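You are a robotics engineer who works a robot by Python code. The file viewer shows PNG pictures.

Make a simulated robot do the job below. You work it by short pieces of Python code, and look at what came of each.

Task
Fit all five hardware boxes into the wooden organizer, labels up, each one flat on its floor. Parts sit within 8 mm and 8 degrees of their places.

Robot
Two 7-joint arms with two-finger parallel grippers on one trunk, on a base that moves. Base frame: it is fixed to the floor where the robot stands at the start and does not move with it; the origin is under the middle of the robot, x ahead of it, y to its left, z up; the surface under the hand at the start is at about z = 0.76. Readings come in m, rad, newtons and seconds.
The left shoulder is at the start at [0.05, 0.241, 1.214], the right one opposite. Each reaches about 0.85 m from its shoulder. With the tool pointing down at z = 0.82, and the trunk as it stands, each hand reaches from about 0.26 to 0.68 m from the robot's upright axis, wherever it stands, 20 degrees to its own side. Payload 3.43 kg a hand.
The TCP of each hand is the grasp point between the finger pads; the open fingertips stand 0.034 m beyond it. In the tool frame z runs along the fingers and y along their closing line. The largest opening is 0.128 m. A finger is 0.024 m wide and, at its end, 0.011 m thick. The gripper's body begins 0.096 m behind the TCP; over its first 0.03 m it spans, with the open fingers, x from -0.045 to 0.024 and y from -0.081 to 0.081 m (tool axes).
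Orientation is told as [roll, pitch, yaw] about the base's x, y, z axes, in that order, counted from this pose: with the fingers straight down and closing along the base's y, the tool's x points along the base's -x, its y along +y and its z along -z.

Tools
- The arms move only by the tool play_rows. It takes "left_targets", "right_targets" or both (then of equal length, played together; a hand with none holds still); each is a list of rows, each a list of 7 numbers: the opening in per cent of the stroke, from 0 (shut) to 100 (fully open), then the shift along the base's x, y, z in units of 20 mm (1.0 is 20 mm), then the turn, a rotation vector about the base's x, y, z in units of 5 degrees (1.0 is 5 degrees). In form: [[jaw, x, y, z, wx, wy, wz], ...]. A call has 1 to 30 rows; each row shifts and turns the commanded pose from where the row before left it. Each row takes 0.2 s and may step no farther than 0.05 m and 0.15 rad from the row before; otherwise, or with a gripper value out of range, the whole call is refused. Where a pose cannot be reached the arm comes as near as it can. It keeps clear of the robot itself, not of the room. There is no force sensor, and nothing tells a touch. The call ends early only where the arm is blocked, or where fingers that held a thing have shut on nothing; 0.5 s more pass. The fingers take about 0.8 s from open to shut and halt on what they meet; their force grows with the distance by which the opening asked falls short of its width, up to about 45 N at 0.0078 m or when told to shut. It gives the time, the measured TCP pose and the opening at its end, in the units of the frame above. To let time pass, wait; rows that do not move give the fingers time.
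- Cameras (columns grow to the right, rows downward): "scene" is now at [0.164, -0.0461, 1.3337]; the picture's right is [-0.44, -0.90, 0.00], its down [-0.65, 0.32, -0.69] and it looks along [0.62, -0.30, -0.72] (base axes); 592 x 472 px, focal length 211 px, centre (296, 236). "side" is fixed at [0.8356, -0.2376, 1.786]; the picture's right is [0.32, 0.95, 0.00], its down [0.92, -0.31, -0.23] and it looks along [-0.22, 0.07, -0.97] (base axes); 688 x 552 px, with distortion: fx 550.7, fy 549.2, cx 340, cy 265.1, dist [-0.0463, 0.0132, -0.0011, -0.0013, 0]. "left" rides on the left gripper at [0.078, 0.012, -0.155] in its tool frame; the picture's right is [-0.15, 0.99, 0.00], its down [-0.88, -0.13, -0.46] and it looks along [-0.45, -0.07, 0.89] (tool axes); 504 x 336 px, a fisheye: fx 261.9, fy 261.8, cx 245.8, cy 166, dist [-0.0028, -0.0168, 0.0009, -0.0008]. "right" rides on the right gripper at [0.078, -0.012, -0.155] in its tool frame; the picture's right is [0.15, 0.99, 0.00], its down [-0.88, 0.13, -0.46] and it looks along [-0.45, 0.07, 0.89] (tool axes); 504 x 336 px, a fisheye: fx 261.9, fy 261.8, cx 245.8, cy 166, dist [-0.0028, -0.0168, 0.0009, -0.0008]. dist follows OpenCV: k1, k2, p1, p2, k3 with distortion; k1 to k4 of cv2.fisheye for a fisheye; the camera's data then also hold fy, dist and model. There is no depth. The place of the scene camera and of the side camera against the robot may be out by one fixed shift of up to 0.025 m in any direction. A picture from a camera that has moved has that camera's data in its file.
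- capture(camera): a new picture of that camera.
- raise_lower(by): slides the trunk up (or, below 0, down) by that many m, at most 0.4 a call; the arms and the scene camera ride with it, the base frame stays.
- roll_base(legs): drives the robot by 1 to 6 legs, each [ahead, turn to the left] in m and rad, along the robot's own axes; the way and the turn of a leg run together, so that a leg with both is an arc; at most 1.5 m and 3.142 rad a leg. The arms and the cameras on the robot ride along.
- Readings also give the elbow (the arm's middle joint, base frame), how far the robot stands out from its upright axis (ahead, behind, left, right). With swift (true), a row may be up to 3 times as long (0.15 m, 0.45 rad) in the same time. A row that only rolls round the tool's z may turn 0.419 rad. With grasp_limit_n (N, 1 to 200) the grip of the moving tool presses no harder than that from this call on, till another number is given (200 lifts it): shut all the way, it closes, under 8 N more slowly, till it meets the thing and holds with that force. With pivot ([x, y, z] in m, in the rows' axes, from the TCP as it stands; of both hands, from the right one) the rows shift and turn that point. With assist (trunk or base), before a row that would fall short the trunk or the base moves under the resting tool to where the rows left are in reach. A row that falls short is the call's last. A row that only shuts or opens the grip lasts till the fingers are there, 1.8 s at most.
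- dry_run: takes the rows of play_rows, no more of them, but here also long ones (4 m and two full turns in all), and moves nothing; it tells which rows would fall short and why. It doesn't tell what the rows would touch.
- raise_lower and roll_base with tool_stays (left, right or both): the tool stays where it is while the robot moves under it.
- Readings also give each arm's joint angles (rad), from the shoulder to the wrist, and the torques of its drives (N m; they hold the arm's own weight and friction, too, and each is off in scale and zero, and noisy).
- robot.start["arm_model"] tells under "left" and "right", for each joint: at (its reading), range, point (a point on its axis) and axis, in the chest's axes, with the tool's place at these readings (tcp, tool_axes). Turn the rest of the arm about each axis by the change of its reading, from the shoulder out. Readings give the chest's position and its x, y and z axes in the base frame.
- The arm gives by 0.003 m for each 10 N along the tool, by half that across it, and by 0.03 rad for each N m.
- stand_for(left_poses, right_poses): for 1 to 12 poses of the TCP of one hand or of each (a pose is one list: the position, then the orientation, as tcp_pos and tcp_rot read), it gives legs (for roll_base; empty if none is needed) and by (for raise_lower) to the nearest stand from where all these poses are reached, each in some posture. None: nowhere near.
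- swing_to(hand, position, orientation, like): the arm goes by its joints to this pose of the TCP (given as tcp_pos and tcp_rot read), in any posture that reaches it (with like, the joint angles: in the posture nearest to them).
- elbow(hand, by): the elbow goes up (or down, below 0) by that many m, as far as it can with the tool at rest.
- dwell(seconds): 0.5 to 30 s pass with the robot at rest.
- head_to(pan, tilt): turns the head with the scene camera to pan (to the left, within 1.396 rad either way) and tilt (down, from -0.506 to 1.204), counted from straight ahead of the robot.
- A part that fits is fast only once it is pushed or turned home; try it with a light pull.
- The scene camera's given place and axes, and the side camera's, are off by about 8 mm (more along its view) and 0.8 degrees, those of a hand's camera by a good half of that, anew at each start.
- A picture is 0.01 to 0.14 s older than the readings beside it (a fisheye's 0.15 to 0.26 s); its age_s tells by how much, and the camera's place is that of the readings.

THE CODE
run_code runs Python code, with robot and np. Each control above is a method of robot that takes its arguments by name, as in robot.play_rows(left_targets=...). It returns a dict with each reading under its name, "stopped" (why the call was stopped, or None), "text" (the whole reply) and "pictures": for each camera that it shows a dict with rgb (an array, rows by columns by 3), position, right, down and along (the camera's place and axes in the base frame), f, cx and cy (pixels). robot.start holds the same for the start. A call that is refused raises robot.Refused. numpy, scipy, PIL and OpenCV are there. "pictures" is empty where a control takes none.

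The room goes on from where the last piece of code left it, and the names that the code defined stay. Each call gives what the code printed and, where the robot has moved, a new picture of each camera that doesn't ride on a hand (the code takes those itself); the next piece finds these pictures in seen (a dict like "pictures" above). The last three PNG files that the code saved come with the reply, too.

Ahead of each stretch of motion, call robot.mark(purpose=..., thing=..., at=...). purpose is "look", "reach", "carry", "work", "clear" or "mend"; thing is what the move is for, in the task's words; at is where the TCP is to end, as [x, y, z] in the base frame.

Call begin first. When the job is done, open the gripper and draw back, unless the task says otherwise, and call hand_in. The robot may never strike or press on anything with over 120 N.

Request:
begin()

```text
The code runs in /workdir/runs/start0.
time_s: 0.0
left_tcp_pos: [0.439, 0.0262, 1.0532]
left_tcp_rot: [0.0, 0.001, 0.0]
left_width: 0.128
left_joint angles: [1.784, 0.297, -1.599, 1.614, -1.367, 1.597, -1.824]
left_joint torques: [13.77, 1.41, 7.4, -1.99, 0.16, 0.05, 0.13]
left_elbow: [0.347, 0.3118, 1.2807]
right_tcp_pos: [0.3551, -0.3636, 1.1069]
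right_tcp_rot: [0.0, 0.001, -0.003]
right_width: 0.128
right_joint angles: [-0.241, 1.984, 0.463, 2.04, -1.126, 1.557, -2.529]
right_joint torques: [6.99, 7.63, 5.53, -2.48, 0.06, 0.05, -0.04]
right_elbow: [0.0985, -0.5235, 1.3379]
trunk travel left (down, up): [-0.385, 0.016]
robot x, y, heading: [0.0014, 0.0002, 0.002]
stands out: [0.485, 0.28, 0.367, 0.594]
chest position: [-0.0, -0.0005, 1.2142]
chest axes: [[1.0, 0.0, 0.0], [0.0, 1.0, 0.0], [0.0, 0.0, 1.0]]
head pan, tilt: [-0.456, 0.81]
at 0 s; pictures: scene, side
```

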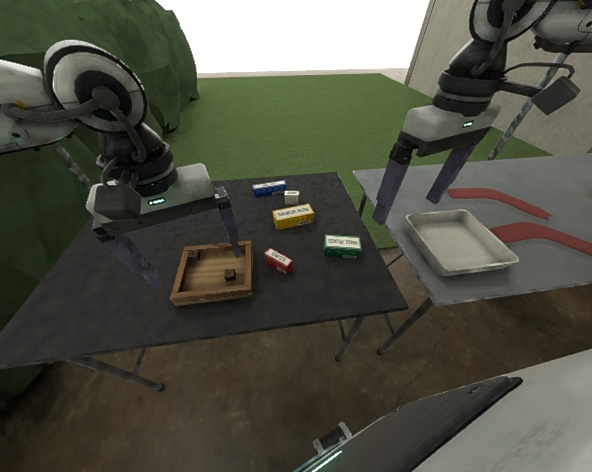

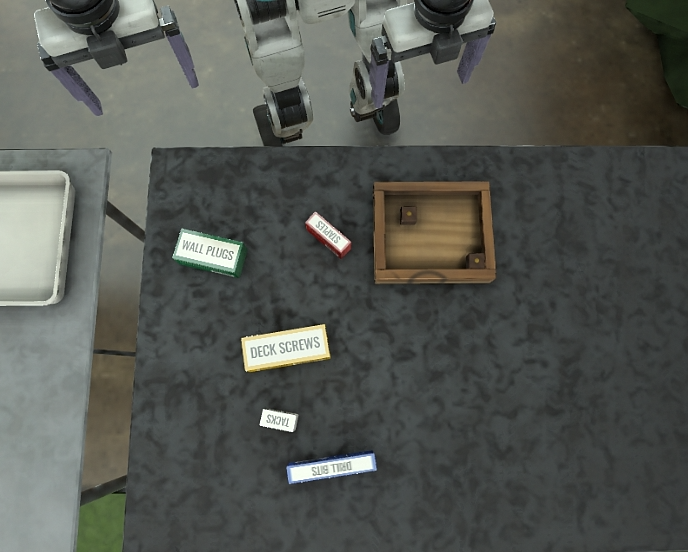

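```python
import cv2, json
from PIL import Image
S=robot.start
print(S.keys())
for k,v in S['pictures'].items():
    print(k,{a:(b if a!='rgb' else b.shape) for a,b in v.items()})
print(S['arm_model'])
def save(im,name,box=None,sc=1):
    if box: im=im[box[1]:box[3],box[0]:box[2]]
    im=cv2.resize(im,None,fx=sc,fy=sc,interpolation=cv2.INTER_CUBIC)
    Image.fromarray(im).save(name)
save(S['pictures']['side']['rgb'],'a.png',(360,170,510,295),7)
save(S['pictures']['side']['rgb'],'b.png',(160,190,400,500),4)
save(S['pictures']['scene']['rgb'],'c.png',(160,170,380,320),6)
```

```text
dict_keys(['stopped', 'text', 'time_s', 'left_tcp_pos', 'left_tcp_rot', 'left_width', 'left_joint angles', 'left_joint torques', 'left_elbow', 'right_tcp_pos', 'right_tcp_rot', 'right_width', 'right_joint angles', 'right_joint torques', 'right_elbow', 'trunk travel left (down, up)', 'robot x, y, heading', 'stands out', 'chest position', 'chest axes', 'head pan, tilt', 'pictures', 'arm_model'])
scene {'position': array([ 0.164 , -0.0461,  1.3337]), 'right': array([-0.4401, -0.8979,  0.    ]), 'down': array([-0.6499,  0.3186, -0.6901]), 'along': array([ 0.6196, -0.3037, -0.7238]), 'f': 210.9, 'cx': 296.0, 'cy': 236.0, 'age_s': 0.126, 'rgb': (472, 592, 3)}
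right {'position': array([ 0.2771, -0.376 ,  1.2626]), 'right': array([-1.452e-01,  9.894e-01, -7.000e-04]), 'down': array([0.8811, 0.1298, 0.4548]), 'along': array([ 0.45  ,  0.0654, -0.8906]), 'f': 261.9, 'cx': 245.8, 'cy': 166.0, 'fy': 261.8, 'dist': array([-0.0028, -0.0168,  0.0009, -0.0008]), 'model': 'fisheye', 'age_s': 0.163, 'rgb': (336, 504, 3)}
left {'position': array([0.362 , 0.0378, 1.2064]), 'right': array([ 1.453e-01,  9.894e-01, -6.000e-04]), 'down': array([ 0.8803, -0.129 ,  0.4565]), 'along': array([ 0.4515, -0.0669, -0.8897]), 'f': 261.9, 'cx': 245.8, 'cy': 166.0, 'fy': 261.8, 'dist': array([-0.0028, -0.0168,  0.0009, -0.0008]), 'model': 'fisheye', 'age_s': 0.2, 'rgb': (336, 504, 3)}
side {'position': array([ 0.8356, -0.2376,  1.786 ]), 'right': array([0.3168, 0.9485, 0.    ]), 'down': array([ 0.9237, -0.3085, -0.227 ]), 'along': array([-0.2153,  0.0719, -0.9739]), 'f': 550.7, 'cx': 340.0, 'cy': 265.1, 'fy': 549.2, 'dist': array([-0.0463,  0.0132, -0.0011, -0.0013,  0.    ]), 'model': 'radial', 'age_s': 0.137, 'rgb': (552, 688, 3)}
{'left': {'at': [1.78285, 0.29601, -1.59802, 1.6146, -1.36677, 1.59645, -1.82317], 'range': [[-1.15192, 2.96706], [-0.40143, 2.56563], [-2.56563, 2.56563], [0.03491, 2.51327], [-2.86234, 2.86234], [-2.00713, 2.00713], [-3.00197, 3.00197]], 'point': [[0.05, 0.1767, 0.0], [0.05, 0.2411, 0.0], [0.137, 0.2683, 0.0187], [0.3457, 0.3125, 0.0631], [0.3886, 0.2245, 0.0696], [0.4395, 0.0271, 0.0749], [0.4395, 0.027, 0.0199]], 'axis': [[0.0, -1.0, 0.0], [-0.2105, 0.0, 0.9776], [-0.9351, -0.2917, -0.2013], [0.2026, 0.0261, -0.9789], [-0.2496, 0.968, -0.0259], [0.9683, 0.2497, 0.0001], [-0.0002, 0.0003, 1.0]], 'slides': [False, False, False, False, False, False, False], 'tcp': [0.4395, 0.027, -0.1611], 'tool_axes': [[-1.0, 0.0001, -0.0002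], [0.0001, 1.0, -0.0003], [0.0002, -0.0003, -1.0]]}, 'right': {'at': [-0.24138, 1.98496, 0.46234, 2.04046, -1.12521, 1.55631, -2.52828], 'range': [[-1.15192, 2.96706], [-0.40143, 2.56563], [-2.56563, 2.56563], [0.03491, 2.51327], [-2.86234, 2.86234], [-2.00713, 2.00713], [-3.00197, 3.00197]], 'point': [[0.05, -0.1768, 0.0], [0.05, -0.2412, 0.0], [0.0589, -0.3263, 0.0363], [0.0991, -0.5214, 0.1248], [0.1882, -0.4809, 0.1321], [0.3551, -0.3637, 0.1292], [0.3552, -0.3637, 0.0742]], 'axis': [[0.0, -1.0, 0.0], [-0.971, 0.0, 0.239], [0.0962, -0.9155, 0.3907], [-0.2373, 0.3601, 0.9022], [0.8184, 0.5744, -0.014], [-0.5745, 0.8185, -0.0002], [0.0005, 0.0, -1.0]], 'slides': [False, False, False, False, False, False, False], 'tcp': [0.3553, -0.3637, -0.1068], 'tool_axes': [[-1.0, 0.0013, -0.0005], [0.0013, 1.0, 0.0], [0.0005, 0.0, -1.0]]}}
at 0 s; pictures: a.png, b.png, c.png
```

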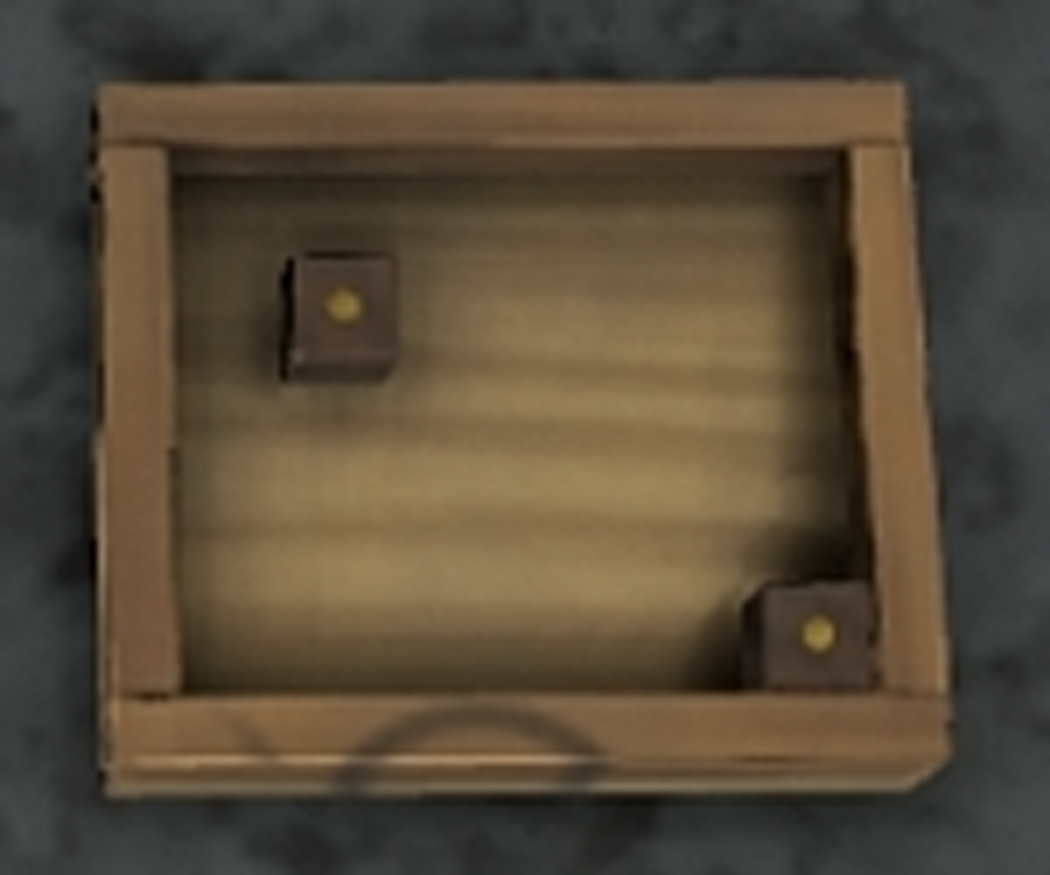

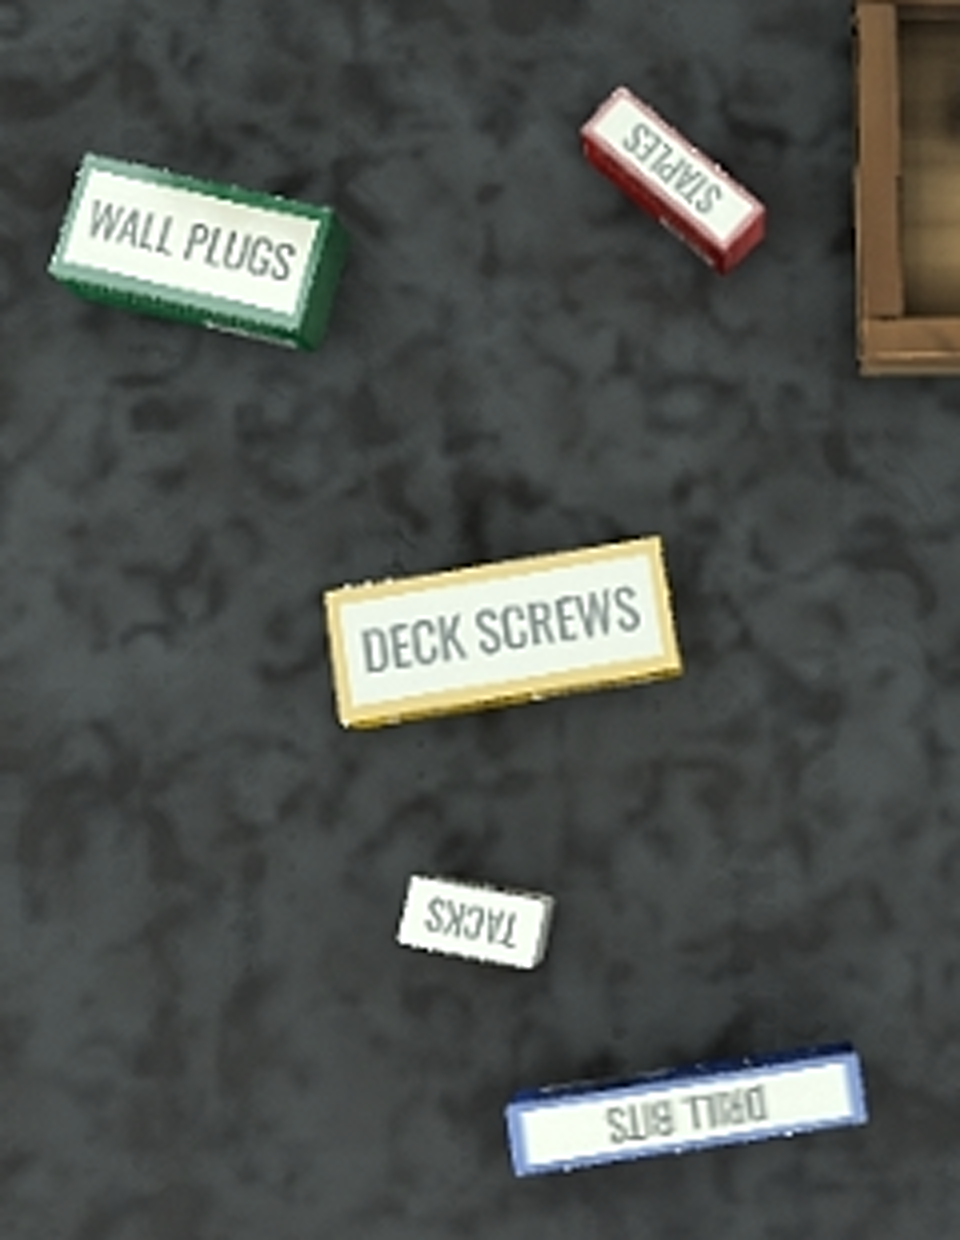

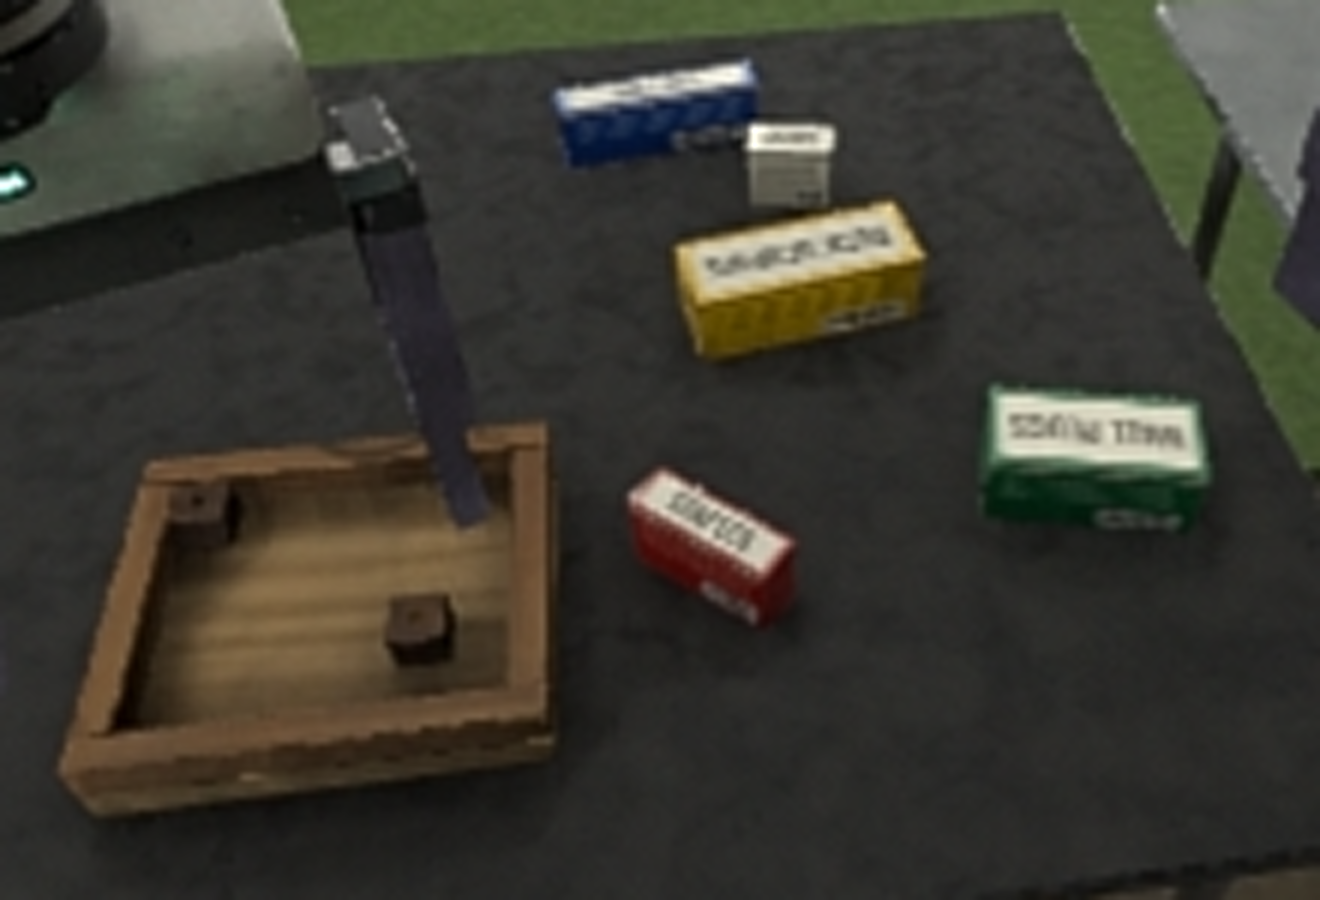

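```python
pcs={'deck':(5,2),'wall':(4,2),'drill':(5,1),'stap':(3,1),'tack':(2,1)}
def solve(names,occ,cur,out):
    if not names: out.append(dict(cur)); return
    n=names[0]
    for w,h in {pcs[n],pcs[n][::-1]}:
        for c in range(7-w):
            for r in range(6-h):
                cells={(c+i,r+j) for i in range(w) for j in range(h)}
                if cells&occ: continue
                cur[n]=(c,r,w,h); solve(names[1:],occ|cells,cur,out)
out=[]; solve(list(pcs),{(1,1),(5,4)},{},out); print(out)
P0={}
for c in ['left','right','scene','side']:
    r=robot.capture(camera=c); P0[c]=r['pictures'][c]
print(r['text'])
save(P0['left']['rgb'],'a.png',None,3)
save(P0['right']['rgb'],'b.png',None,3)
```

```text
[{'deck': (1, 2, 5, 2), 'wall': (2, 0, 4, 2), 'drill': (0, 4, 5, 1), 'stap': (0, 1, 1, 3), 'tack': (0, 0, 2, 1)}]
taken
at 0 s; pictures: a.png, b.png
```

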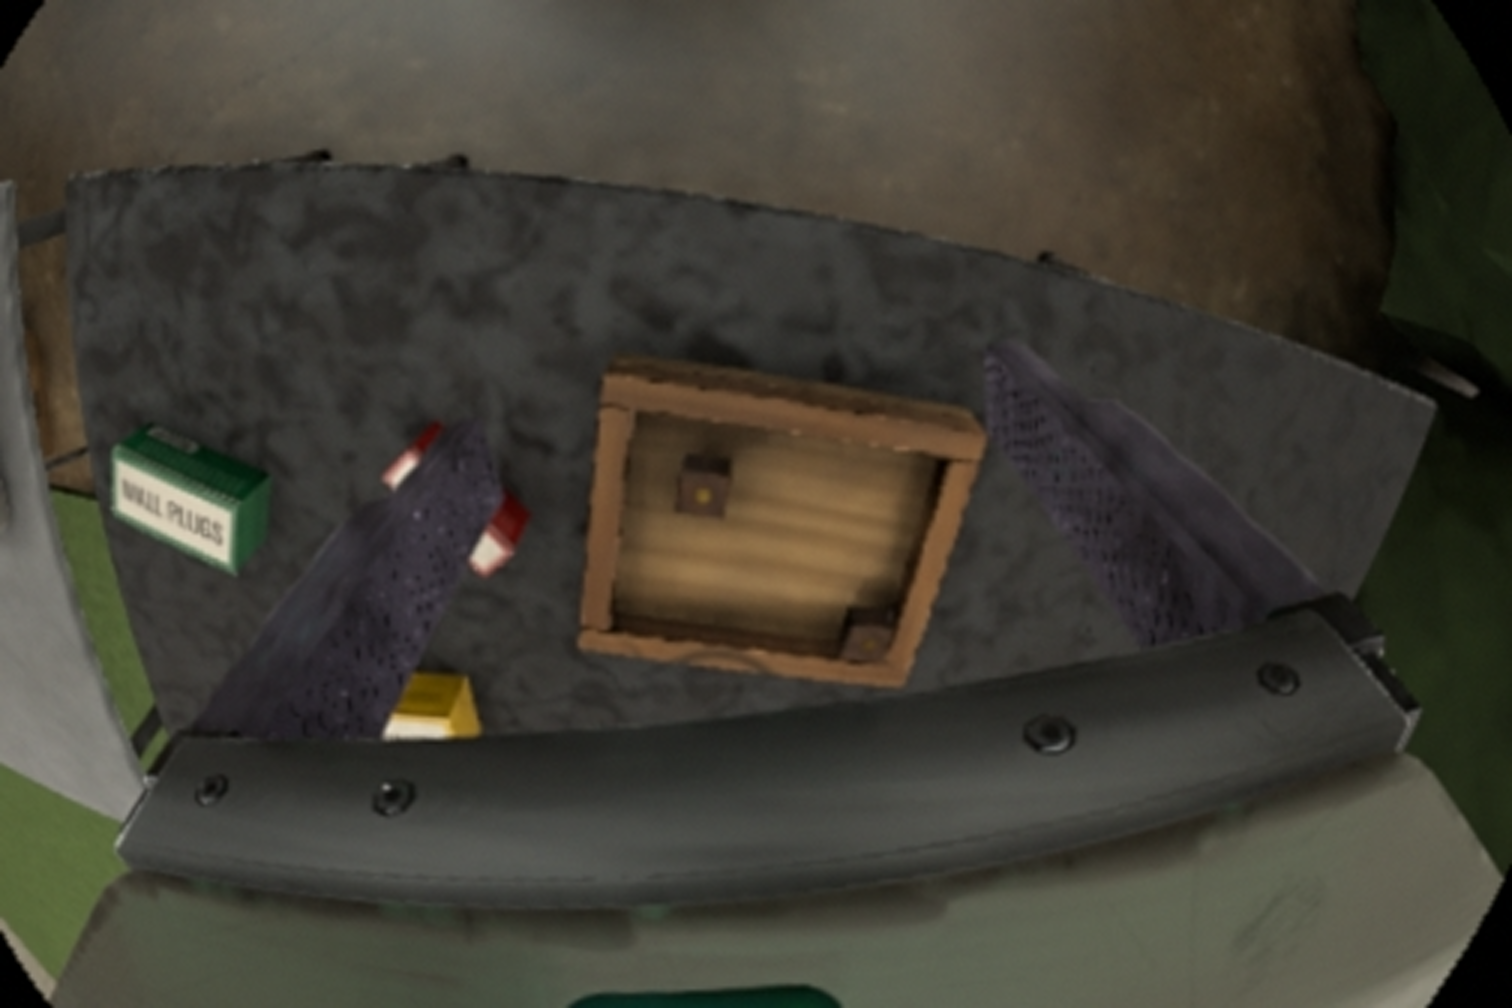

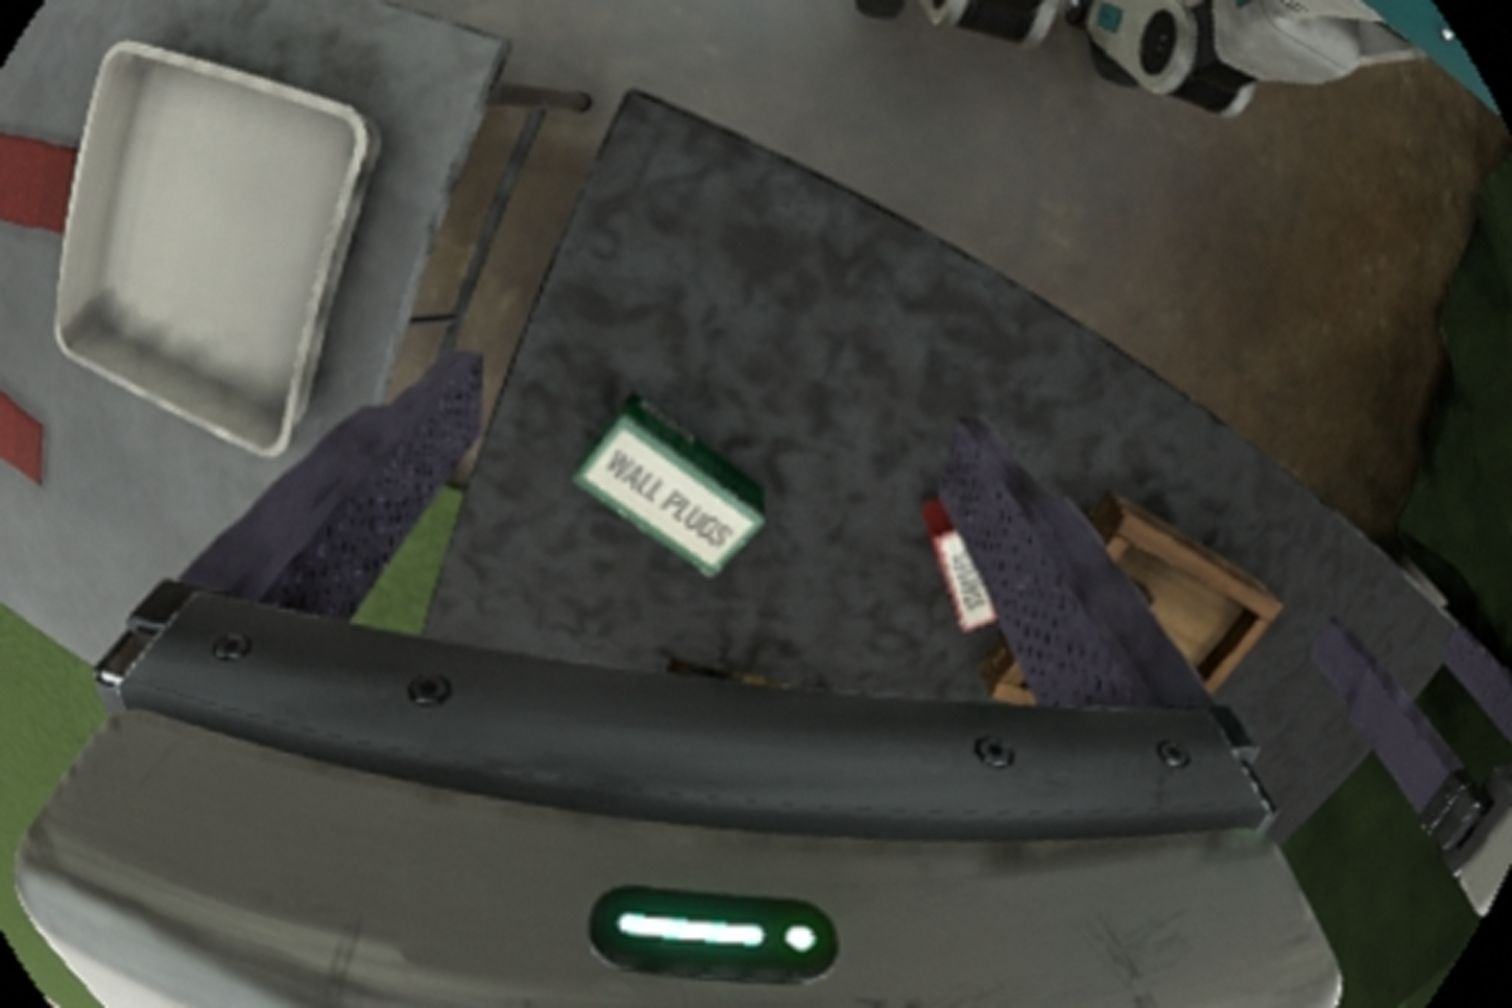

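```python
from scipy.spatial.transform import Rotation as Rot
from scipy.optimize import least_squares
np.set_printoptions(precision=4,suppress=True,linewidth=160)
def camR(c):
    R=np.stack([c['right'],c['down'],c['along']],1); u,s,vt=np.linalg.svd(R); return u@vt
def projc(c,X):
    X=np.atleast_2d(X); x=X[:,0]/X[:,2]; y=X[:,1]/X[:,2]
    m=c.get('model'); fy=c.get('fy',c['f'])
    if m=='fisheye':
        rr=np.hypot(X[:,0],X[:,1])+1e-12; t=np.arctan2(rr,X[:,2]); k=c['dist']
        td=t*(1+k[0]*t**2+k[1]*t**4+k[2]*t**6+k[3]*t**8); x=X[:,0]*td/rr; y=X[:,1]*td/rr
    elif m=='radial':
        k1,k2,p1,p2,k3=c['dist']; r2=x*x+y*y; g=1+k1*r2+k2*r2**2+k3*r2**3
        x,y=x*g+2*p1*x*y+p2*(r2+2*x*x), y*g+p1*(r2+2*y*y)+2*p2*x*y
    return np.stack([c['f']*x+c['cx'],fy*y+c['cy']],1)
def pose(c,d=None):
    R=camR(c); p=np.array(c['position'],float)
    if d is not None:
        p=p+R@d[:3]; R=R@Rot.from_rotvec(d[3:6]).as_matrix()
    return R,p
def proj(c,X,d=None):
    R,p=pose(c,d); return projc(c,(np.atleast_2d(X)-p)@R)
def ray(c,uv,d=None):
    uv=np.atleast_2d(np.array(uv,float)); K=np.array([[c['f'],0,c['cx']],[0,c.get('fy',c['f']),c['cy']],[0,0,1]])
    m=c.get('model')
    if m=='fisheye': n=cv2.fisheye.undistortPoints(uv[:,None,:],K,np.array(c['dist'],float))[:,0]
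    else: n=cv2.undistortPoints(uv[:,None,:],K,np.array(c.get('dist',np.zeros(5)),float))[:,0]
    R,p=pose(c,d); v=np.c_[n,np.ones(len(n))]@R.T
    return p,v/np.linalg.norm(v,axis=1)[:,None]
def onz(c,uv,z,d=None):
    p,v=ray(c,uv,d); return p+v*((z-p[2])/v[:,2])[:,None]
def un(pts,box,sc): return (np.array(pts,float)+0.5)/sc-0.5+np.array(box[:2])
def tri(obs):
    A=np.zeros((3,3));b=np.zeros(3)
    for c,uv,d in obs:
        p,v=ray(c,uv,d); M=np.eye(3)-np.outer(v[0],v[0]); A+=M;b+=M@p
    X=np.linalg.solve(A,b); return X,[np.round(proj(c,X,d)[0]-uv,1) for c,uv,d in obs]
for k in P0: print(k,P0[k]['position'],P0[k]['along'])
so=un([(100,87),(903,85),(950,755),(110,762)],(360,170),7)
lo=un([(605,375),(985,433),(904,686),(580,647)],(0,0),3)
co=un([(548,712),(62,768),(148,462),(548,423)],(160,170),6)
for i in range(4):
    print(tri([(P0['side'],so[i],None),(P0['left'],lo[i],None),(P0['scene'],co[i],None)]))
sw=un([(86,155),(333,208),(300,322),(50,268)],(160,190),4)
rw=un([(625,412),(764,518),(712,577),(574,478)],(0,0),3)
for i in range(4):
    print(tri([(P0['side'],sw[i],None),(P0['right'],rw[i],None)]))
tops={'wall':[(86,155),(333,208),(300,322),(50,268)],'stap':[(622,87),(765,208),(724,252),(581,130)],
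'deck':[(325,592),(660,536),(682,667),(343,725)],'tack':[(413,876),(548,897),(534,968),(398,942)],'drill':[(505,1103),(856,1052),(868,1120),(516,1177)]}
for k,v in tops.items():
    X=onz(P0['side'],un(v,(160,190),4),0.81); print(k,X.mean(0),np.linalg.norm(X-np.roll(X,-1,0),axis=1),np.degrees(np.arctan2(*(X[1]-X[0]+X[2]-X[3])[[1,0]])))
X=onz(P0['side'],so,0.79); print(X,np.linalg.norm(X-np.roll(X,-1,0),axis=1),np.degrees(np.arctan2(*(X[1]-X[0]+X[2]-X[3])[[1,0]])))
X=onz(P0['side'],un([(167,147),(850,147),(884,692),(182,693)],(360,170),7),0.79); print(X,np.linalg.norm(X-np.roll(X,-1,0),axis=1))
print(onz(P0['side'],un([(343,305),(819,633)],(360,170),7),0.79))
```

```text
left [0.362  0.0378 1.2064] [ 0.4515 -0.0669 -0.8897]
right [ 0.2771 -0.376   1.2626] [ 0.45    0.0654 -0.8906]
scene [ 0.164  -0.0461  1.3337] [ 0.6196 -0.3037 -0.7238]
side [ 0.8356 -0.2376  1.786 ] [-0.2153  0.0719 -0.9739]
(array([ 0.4848, -0.0571,  0.8078]), [array([-2.1, -0. ]), array([-2.3,  3.3]), array([-2.4,  2.4])])
(array([0.5522, 0.1487, 0.807 ]), [array([-3.1,  0.1]), array([-1.9,  5. ]), array([-3.5,  3.3])])
(array([0.7304, 0.0933, 0.8048]), [array([-1.8,  0.4]), array([-2.4,  2.7]), array([-2.5,  2. ])])
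(array([ 0.6625, -0.1151,  0.8053]), [array([-1.6,  0.3]), array([-1.6,  1.9]), array([-1.5,  1.5])])
(array([ 0.4582, -0.4225,  0.8053]), [array([ 0.5, -0.2]), array([-0.6,  0. ])])
(array([ 0.5197, -0.3224,  0.8048]), [array([-0.5,  0.3]), array([ 0.6, -0. ])])
(array([ 0.568 , -0.3511,  0.8092]), [array([-0.4,  0.2]), array([ 0.4, -0. ])])
(array([ 0.5069, -0.4515,  0.8088]), [array([ 0.5, -0.2]), array([-0.5,  0. ])])
wall [ 0.5142 -0.3865  0.81  ] [0.1186 0.0554 0.1187 0.0557] 59.143834981606375
stap [ 0.5527 -0.1669  0.81  ] [0.0885 0.0282 0.0884 0.0282] 30.07143233994619
deck [ 0.7303 -0.3039  0.81  ] [0.1501 0.0587 0.1501 0.059 ] 81.20392872725303
tack [ 0.8453 -0.353   0.81  ] [0.0589 0.0301 0.0594 0.0282] 62.115755376829355
drill [ 0.9493 -0.2909  0.81  ] [0.1498 0.0281 0.1497 0.0303] 79.90411988242529
[[ 0.4797 -0.0499  0.79  ]
 [ 0.5491  0.1613  0.79  ]
 [ 0.7291  0.1019  0.79  ]
 [ 0.6601 -0.1103  0.79  ]] [0.2223 0.1896 0.2231 0.1902] 71.89699938701833
[[ 0.5021 -0.0383  0.79  ]
 [ 0.5614  0.1404  0.79  ]
 [ 0.7076  0.0915  0.79  ]
 [ 0.6485 -0.086   0.79  ]] [0.1883 0.1542 0.1871 0.1539]
[[ 0.5603 -0.0082  0.79  ]
 [ 0.687   0.081   0.79  ]]
at 0 s; pictures: none, as the robot has not moved
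```

```python
def ortho(c,z,d=None,x0=0.25,x1=1.1,y0=-0.6,y1=0.5,res=0.002):
    xs=np.arange(x0,x1,res); ys=np.arange(y0,y1,res)
    Y,X=np.meshgrid(ys,xs); uv=proj(c,np.stack([X.ravel(),Y.ravel(),np.full(X.size,z)],1),d).astype(np.float32)
    return cv2.remap(c['rgb'],uv[:,0].reshape(X.shape),uv[:,1].reshape(X.shape),cv2.INTER_CUBIC)
O={k:ortho(P0[k],0.76) for k in P0}
im=np.vstack([np.hstack([O['side'],O['scene']]),np.hstack([O['left'],O['right']])])
save(np.clip(im.astype(float)*1.6,0,255).astype(np.uint8),'a.png',None,1.3)
save(P0['side']['rgb'],'b.png',(200,0,520,170),4)
print(onz(P0['side'],[(152,148),(400,146),(687,146),(123,550)],0.76))
print(onz(P0['side'],[(268,130),(387,118)],0.08))
print(onz(P0['side'],[(270,10),(320,10)],0.5))
for h in ['left','right']:
  for yaw in [-10]:
    try:
        r=robot.stand_for(**{h+'_poses':[[0.949,-0.291,0.82,0,0,np.radians(yaw)]]}); print(h,r['text'] if r else r)
    except Exception as e: print(h,e)
```

```text
[[ 0.2568 -0.4455  0.76  ]
 [ 0.4123  0.0317  0.76  ]
 [ 0.5964  0.5957  0.76  ]
 [ 0.9727 -0.6796  0.76  ]]
[[-0.065  -0.1935  0.08  ]
 [ 0.0203  0.2036  0.08  ]]
[[-0.1849 -0.0967  0.5   ]
 [-0.1417  0.032   0.5   ]]
left legs: None
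by: None
right legs: None
by: None
at 0 s; pictures: scene, side, a.png, b.png
```

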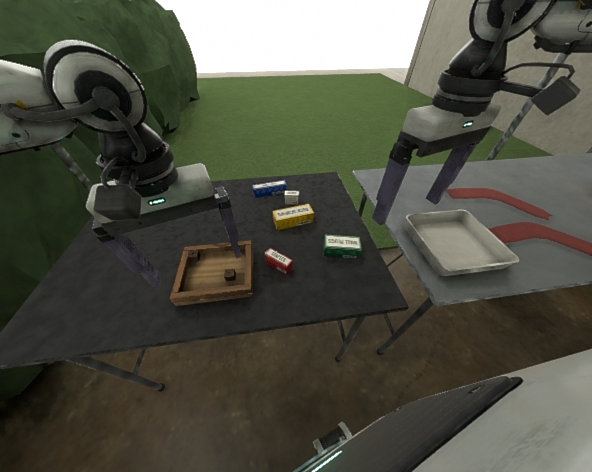

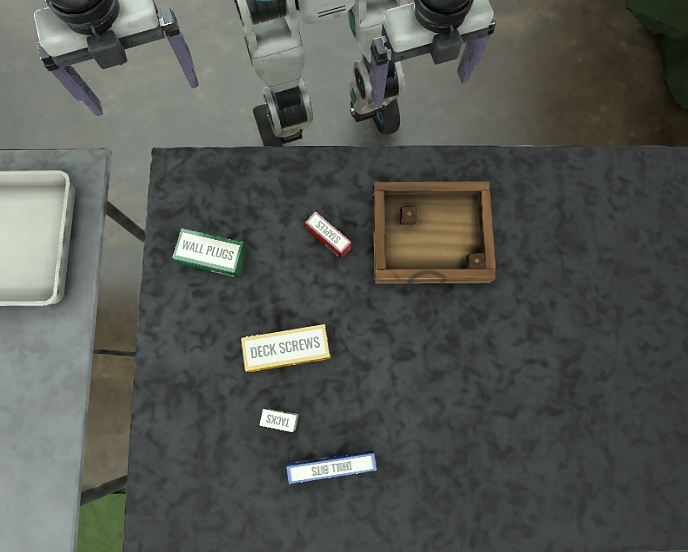

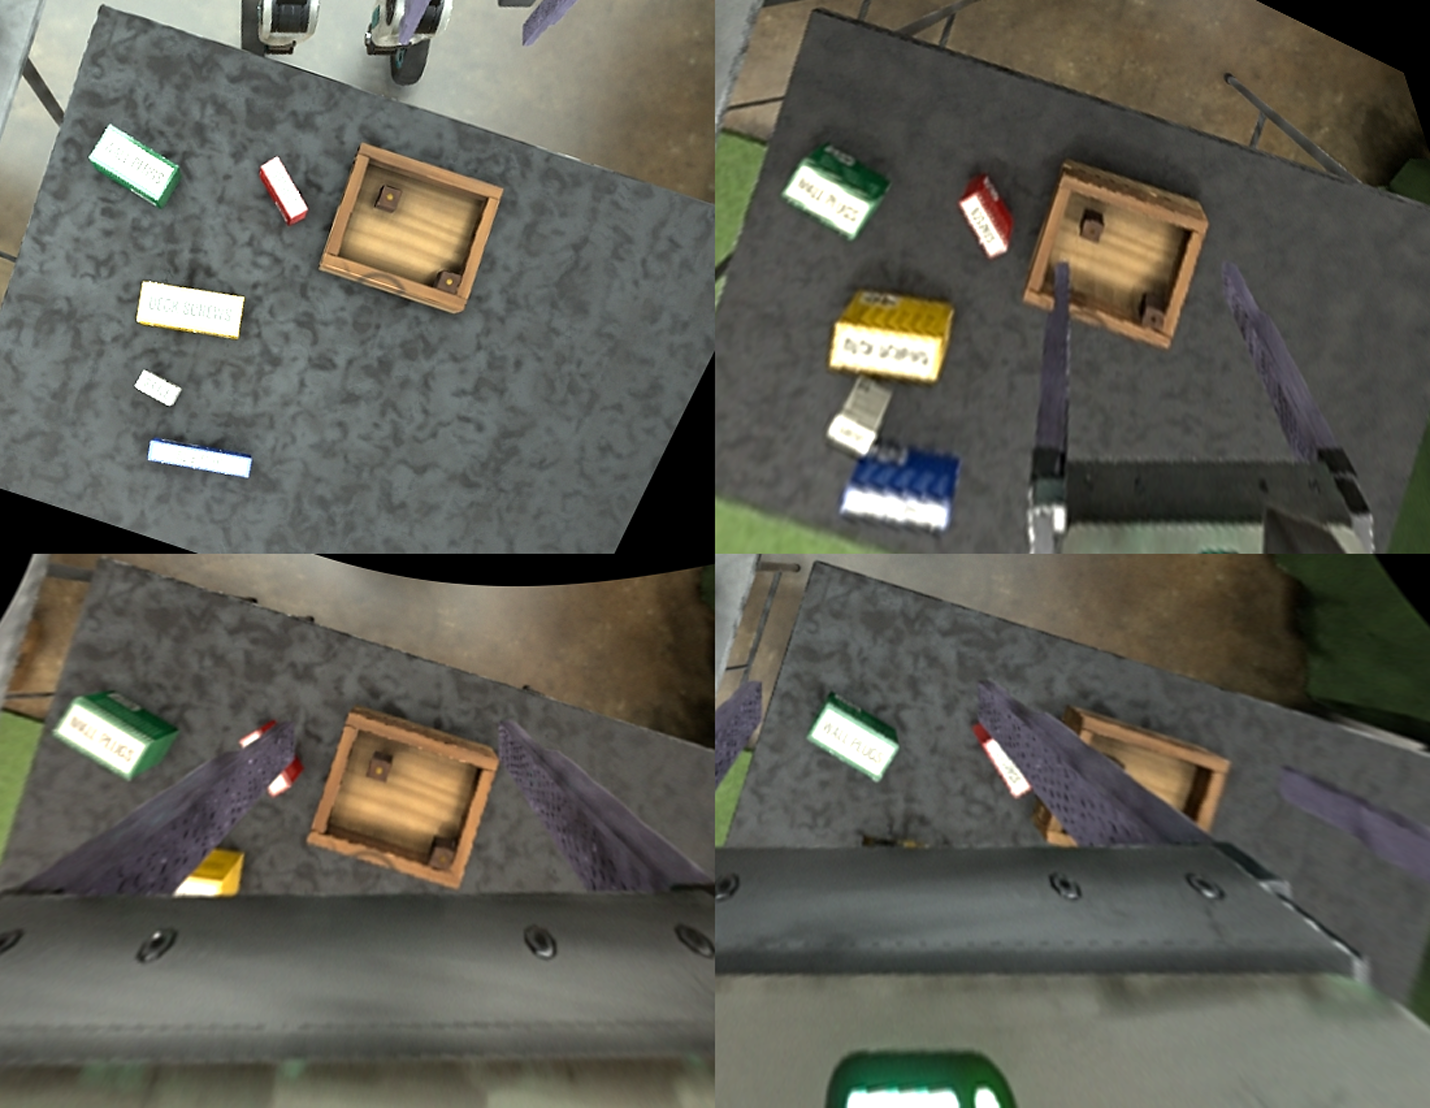

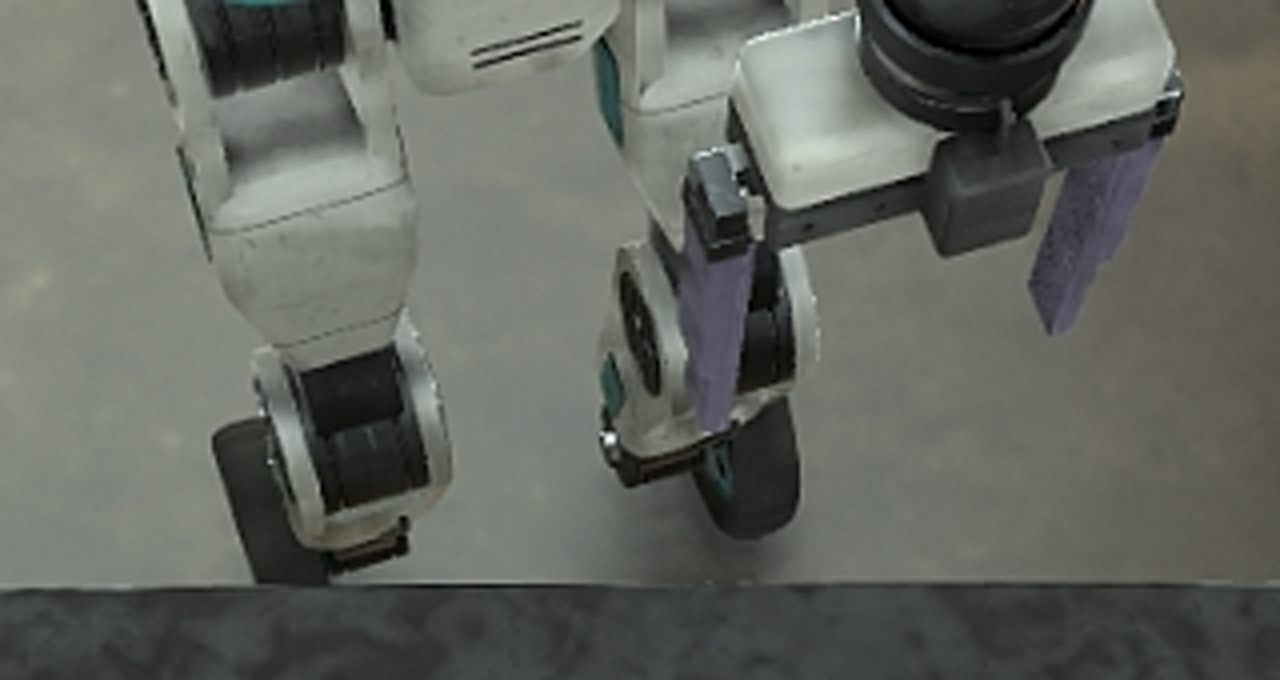

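```python
import time
def sf(h,poses):
    try:
        r=robot.stand_for(**{h+'_poses':[list(map(float,p)) for p in poses]}); return r['text'].replace('\n','; ')
    except Exception as e: return str(e)
t=time.time()
for nm,p,yw in [('deck',[0.73,-0.304],81),('tack',[0.845,-0.353],62),('drill',[0.949,-0.291],80)]:
  for h in ['left','right']:
    for lean in [0,20,40]:
        yaw=np.radians(yw)
        R=Rot.from_rotvec(-np.radians(lean)*np.array([np.cos(yaw),np.sin(yaw),0]))*Rot.from_euler('z',yaw)
        print(nm,h,lean,sf(h,[[*p,0.835,*R.as_euler('xyz')]]),round(time.time()-t,1))
```

```text
deck left 0 legs: [[0.0, -0.464], [0.1677, 0.0], [0.0, -0.583]]; by: 0.0 0.6
deck left 20 legs: [[0.0, -0.785], [0.1061, 0.0], [0.0, -0.262]]; by: 0.0 1.2
deck left 40 legs: [[0.0, -1.107], [0.1677, 0.0], [0.0, 0.583]]; by: -0.1 1.8
deck right 0 legs: [[0.0, 0.321], [0.2372, 0.0], [0.0, -0.321]]; by: -0.1 2.5
deck right 20 legs: [[0.15, 0.0]]; by: 0.0 3.0
deck right 40 legs: [[0.075, 0.0]]; by: -0.1 3.3
tack left 0 legs: [[0.0, -0.464], [0.1677, 0.0], [0.0, -1.107]]; by: -0.1 4.0
tack left 20 legs: [[0.0, -0.464], [0.1677, 0.0], [0.0, -1.107]]; by: 0.0 4.7
tack left 40 legs: [[0.0, -0.464], [0.1677, 0.0], [0.0, -0.583]]; by: 0.0 5.4
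tack right 0 legs: [[0.0, -0.464], [0.1677, 0.0], [0.0, 1.511]]; by: -0.1 5.8
tack right 20 legs: [[0.15, 0.0], [0.0, 0.524]]; by: -0.1 6.4
tack right 40 legs: [[0.0, 0.321], [0.2372, 0.0], [0.0, -0.321]]; by: 0.0 6.9
drill left 0 legs: None; by: None 7.5
drill left 20 legs: [[0.0, -0.464], [0.1677, 0.0], [0.0, -1.107]]; by: -0.1 8.0
drill left 40 legs: [[0.0, -0.464], [0.1677, 0.0], [0.0, -0.583]]; by: -0.2 8.6
drill right 0 legs: None; by: None 9.3
drill right 20 legs: [[0.0, -0.464], [0.1677, 0.0], [0.0, 1.511]]; by: -0.1 9.9
drill right 40 legs: [[0.15, 0.0], [0.0, 0.524]]; by: -0.2 10.4
at 0 s; pictures: scene, side
```

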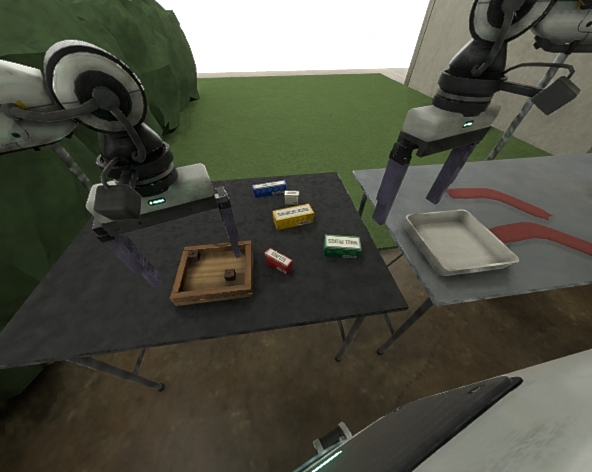

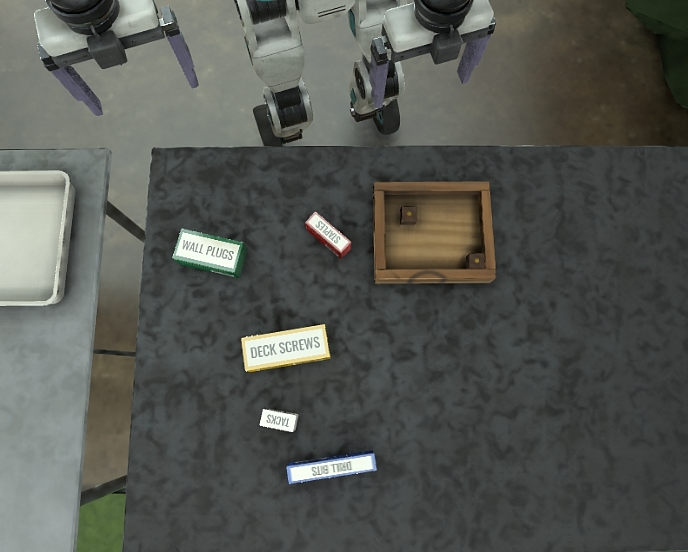

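```python
def gray(im): return cv2.cvtColor(im,cv2.COLOR_RGB2GRAY).astype(np.float32)
def bp(g,s1=1.0,s2=6): return cv2.GaussianBlur(g,(0,0),s1)-cv2.GaussianBlur(g,(0,0),s2)
def tmask(o):
    f=cv2.GaussianBlur(o.astype(np.float32),(0,0),1.0)
    m=(f.max(2)<105)&(f.max(2)-f.min(2)<16)&(f.max(2)>30)&(f[...,2]-f[...,1]<6)
    return m
NV=np.array([np.cos(np.radians(-18)),np.sin(np.radians(-18)),0]); TV=np.array([-NV[1],NV[0],0])
def texmatch(ca,da,cb,db,z=0.76,h=16,s=10,step=16,thr=0.7,res=0.002,maskb=None):
    x0,y0=0.25,-0.7
    A=ortho(ca,z,da,x0,1.25,y0,0.6,res);B=ortho(cb,z,db,x0,1.25,y0,0.6,res)
    ma,mb=tmask(A),tmask(B); ga,gb=bp(gray(A)),bp(gray(B)); out=[]
    if maskb is not None:
        cm=dict(cb); cm['rgb']=maskb.astype(np.uint8)*255; mb&=ortho(cm,z,db,x0,1.25,y0,0.6,res)>250
    for i in range(h+s,A.shape[0]-h-s,step):
        for j in range(h+s,A.shape[1]-h-s,step):
            X=np.array([x0+i*res,y0+j*res,z])
            if X@NV<0.39+h*res*1.4 or X@TV<-0.335+h*res*1.4 or X@NV>1.1: continue
            if ma[i-h-3:i+h+4,j-h-3:j+h+4].mean()<0.995 or mb[i-h-3:i+h+4,j-h-3:j+h+4].mean()<0.99: continue
            r=cv2.matchTemplate(ga[i-h-s:i+h+s+1,j-h-s:j+h+s+1],gb[i-h:i+h+1,j-h:j+h+1],cv2.TM_CCOEFF_NORMED)
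            a,b=np.unravel_index(r.argmax(),r.shape)
            if r.max()<thr or min(a,b)==0 or max(a,b)==2*s: continue
            sa=0.5*(r[a-1,b]-r[a+1,b])/(r[a-1,b]-2*r[a,b]+r[a+1,b]); sb=0.5*(r[a,b-1]-r[a,b+1])/(r[a,b-1]-2*r[a,b]+r[a,b+1])
            XA=X+np.array([a+sa-s,b+sb-s,0])*res
            out.append([*proj(ca,XA,da)[0],*proj(cb,X,db)[0],r.max()])
    return np.array(out).reshape(-1,5)
M0={k:texmatch(P0['side'],None,P0[k],None,s=14,thr=0.7 if k!='scene' else 0.55) for k in ['left','right','scene']}
for k in M0:
    m=M0[k]; print(k,len(m), m[:,4].mean() if len(m) else 0)
    if len(m): 
        e=onz(P0['side'],m[:,:2],0.76)-onz(P0[k],m[:,2:4],0.76); print(np.median(e,0),e.std(0))
names=['side','scene','left','right']
def res(x):
    d={k:x[6*i:6*i+6] for i,k in enumerate(names)}; z=x[24]; r=[]
    for k,m in M0.items():
        if len(m): r.append(((proj(P0[k],onz(P0['side'],m[:,:2],z,d['side']),d[k])-m[:,2:4])/0.25).ravel())
    for k in names:
        sp,sr=(0.012,0.008) if k in('side','scene') else (0.003,0.005)
        r.append(d[k]/np.array([sp]*3+[sr]*3))
    r.append([(z-0.76)/0.005])
    return np.concatenate(r)
o=least_squares(res,np.r_[np.zeros(24),0.76],loss='soft_l1',x_scale=0.01)
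D={k:o.x[6*i:6*i+6] for i,k in enumerate(names)}; ZT=o.x[24]; print(D,ZT,np.median(abs(o.fun))*0.25)
for i in range(4): print(tri([(P0['side'],so[i],D['side']),(P0['left'],lo[i],D['left']),(P0['scene'],co[i],D['scene'])]))
for i in range(4): print(tri([(P0['side'],sw[i],D['side']),(P0['right'],rw[i],D['right'])]))
sc_t={'wall':[(1209,470),(980,457),(991,388),(1203,397)],'stap':[(758,580),(628,497),(664,468),(795,545)],'deck':[(927,255),(693,304),(673,246),(892,202)],'tack':[(836,148),(748,148),(750,125),(833,125)],'drill':[(757,82),(561,112),(555,92),(750,62)]}
for k in tops:
    print(k)
    for i in range(4): print(tri([(P0['side'],un(tops[k],(160,190),4)[i],D['side']),(P0['scene'],un(sc_t[k],(160,170),6)[i],D['scene'])]))
sp=un([(343,305),(819,633)],(360,170),7); lp=un([(703,495),(868,645)],(0,0),3)
for i in range(2): print(tri([(P0['side'],sp[i],D['side']),(P0['left'],lp[i],D['left'])]))
```

```text
left 38 0.9049904424893228
[0.0026 0.0023 0.    ] [0.006  0.0035 0.    ]
right 44 0.9024487706747922
[0.0031 0.0033 0.    ] [0.0055 0.0063 0.    ]
scene 93 0.7547618387847819
[-0.0056  0.0083  0.    ] [0.0015 0.0028 0.    ]
{'side': array([ 0.0037, -0.0029,  0.0073, -0.0009, -0.0028, -0.0089]), 'scene': array([-0.0064,  0.0059, -0.0119, -0.0062,  0.0005, -0.0053]), 'left': array([-0.0022,  0.002 ,  0.0032,  0.0045,  0.0086,  0.0028]), 'right': array([ 0.0017, -0.0001, -0.0088, -0.0019,  0.001 ,  0.0018])} 0.7561707395703754 0.07909086603166315
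(array([ 0.4823, -0.0526,  0.8009]), [array([0. , 0.2]), array([-0.7, -0.1]), array([-0.4,  0.1])])
(array([0.5482, 0.1544, 0.8025]), [array([-0.3, -0.2]), array([-0.1,  1.1]), array([-0.2,  0.6])])
(array([0.7257, 0.099 , 0.8022]), [array([ 0.4, -0.1]), array([-0.5,  0.2]), array([-0.1,  0.2])])
(array([ 0.6599, -0.1097,  0.8007]), [array([0.2, 0.1]), array([-0.3, -0.1]), array([-0.1, -0. ])])
(array([ 0.4589, -0.4216,  0.8023]), [array([ 0.4, -0.2]), array([-0.4,  0. ])])
(array([ 0.5203, -0.3203,  0.8056]), [array([-0.3,  0.2]), array([ 0.3, -0. ])])
(array([ 0.5689, -0.3489,  0.8107]), [array([-0.5,  0.3]), array([ 0.5, -0. ])])
(array([ 0.5081, -0.4505,  0.8071]), [array([-0.,  0.]), array([ 0., -0.])])
wall
(array([ 0.4616, -0.4215,  0.8103]), [array([-0.4, -0.1]), array([-0.2,  0. ])])
(array([ 0.5228, -0.317 ,  0.8105]), [array([1.3, 0.2]), array([ 0.7, -0.1])])
(array([ 0.5679, -0.3484,  0.8081]), [array([-0.2, -0. ]), array([-0.1,  0. ])])
(array([ 0.5078, -0.4517,  0.8099]), [array([-1.1, -0.3]), array([-0.6,  0.1])])
stap
(array([ 0.5053, -0.1745,  0.8043]), [array([0.8, 0. ]), array([ 0.5, -0.1])])
(array([ 0.5821, -0.1313,  0.8088]), [array([ 0.1, -0. ]), array([ 0.1, -0. ])])
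(array([ 0.5952, -0.1559,  0.806 ]), [array([-0.3,  0. ]), array([-0.2,  0. ])])
(array([ 0.5186, -0.2   ,  0.8028]), [array([0.1, 0. ]), array([ 0.1, -0. ])])
deck
(array([ 0.6884, -0.372 ,  0.8076]), [array([-0.9, -0.1]), array([-0.4,  0.1])])
(array([ 0.7109, -0.2215,  0.8065]), [array([ 0.6, -0. ]), array([ 0.3, -0. ])])
(array([ 0.7687, -0.2303,  0.8063]), [array([ 0.3, -0. ]), array([ 0.1, -0. ])])
(array([ 0.747 , -0.3792,  0.8071]), [array([-0.3, -0. ]), array([-0.1,  0. ])])
tack
(array([ 0.8173, -0.3698,  0.8084]), [array([-1.4, -0.1]), array([-0.6,  0.1])])
(array([ 0.844 , -0.3156,  0.8082]), [array([-0.3, -0. ]), array([-0.1,  0. ])])
(array([ 0.8706, -0.3294,  0.807 ]), [array([0., 0.]), array([ 0., -0.])])
(array([ 0.8424, -0.3818,  0.8089]), [array([-0.3, -0. ]), array([-0.1,  0. ])])
drill
(array([ 0.9197, -0.357 ,  0.8068]), [array([0.1, 0. ]), array([ 0., -0.])])
(array([ 0.9453, -0.2107,  0.8071]), [array([-0.4,  0. ]), array([-0.1,  0. ])])
(array([ 0.9731, -0.2148,  0.8066]), [array([-0.5,  0. ]), array([-0.2,  0. ])])
(array([ 0.9493, -0.3627,  0.8057]), [array([-0.7, -0. ]), array([-0.3,  0. ])])
(array([ 0.5613, -0.0109,  0.8028]), [array([0.2, 0. ]), array([-0.2, -0.1])])
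(array([0.6846, 0.0772, 0.803 ]), [array([-0.1,  0. ]), array([0.1, 0. ])])
at 0 s; pictures: none, as the robot has not moved
```

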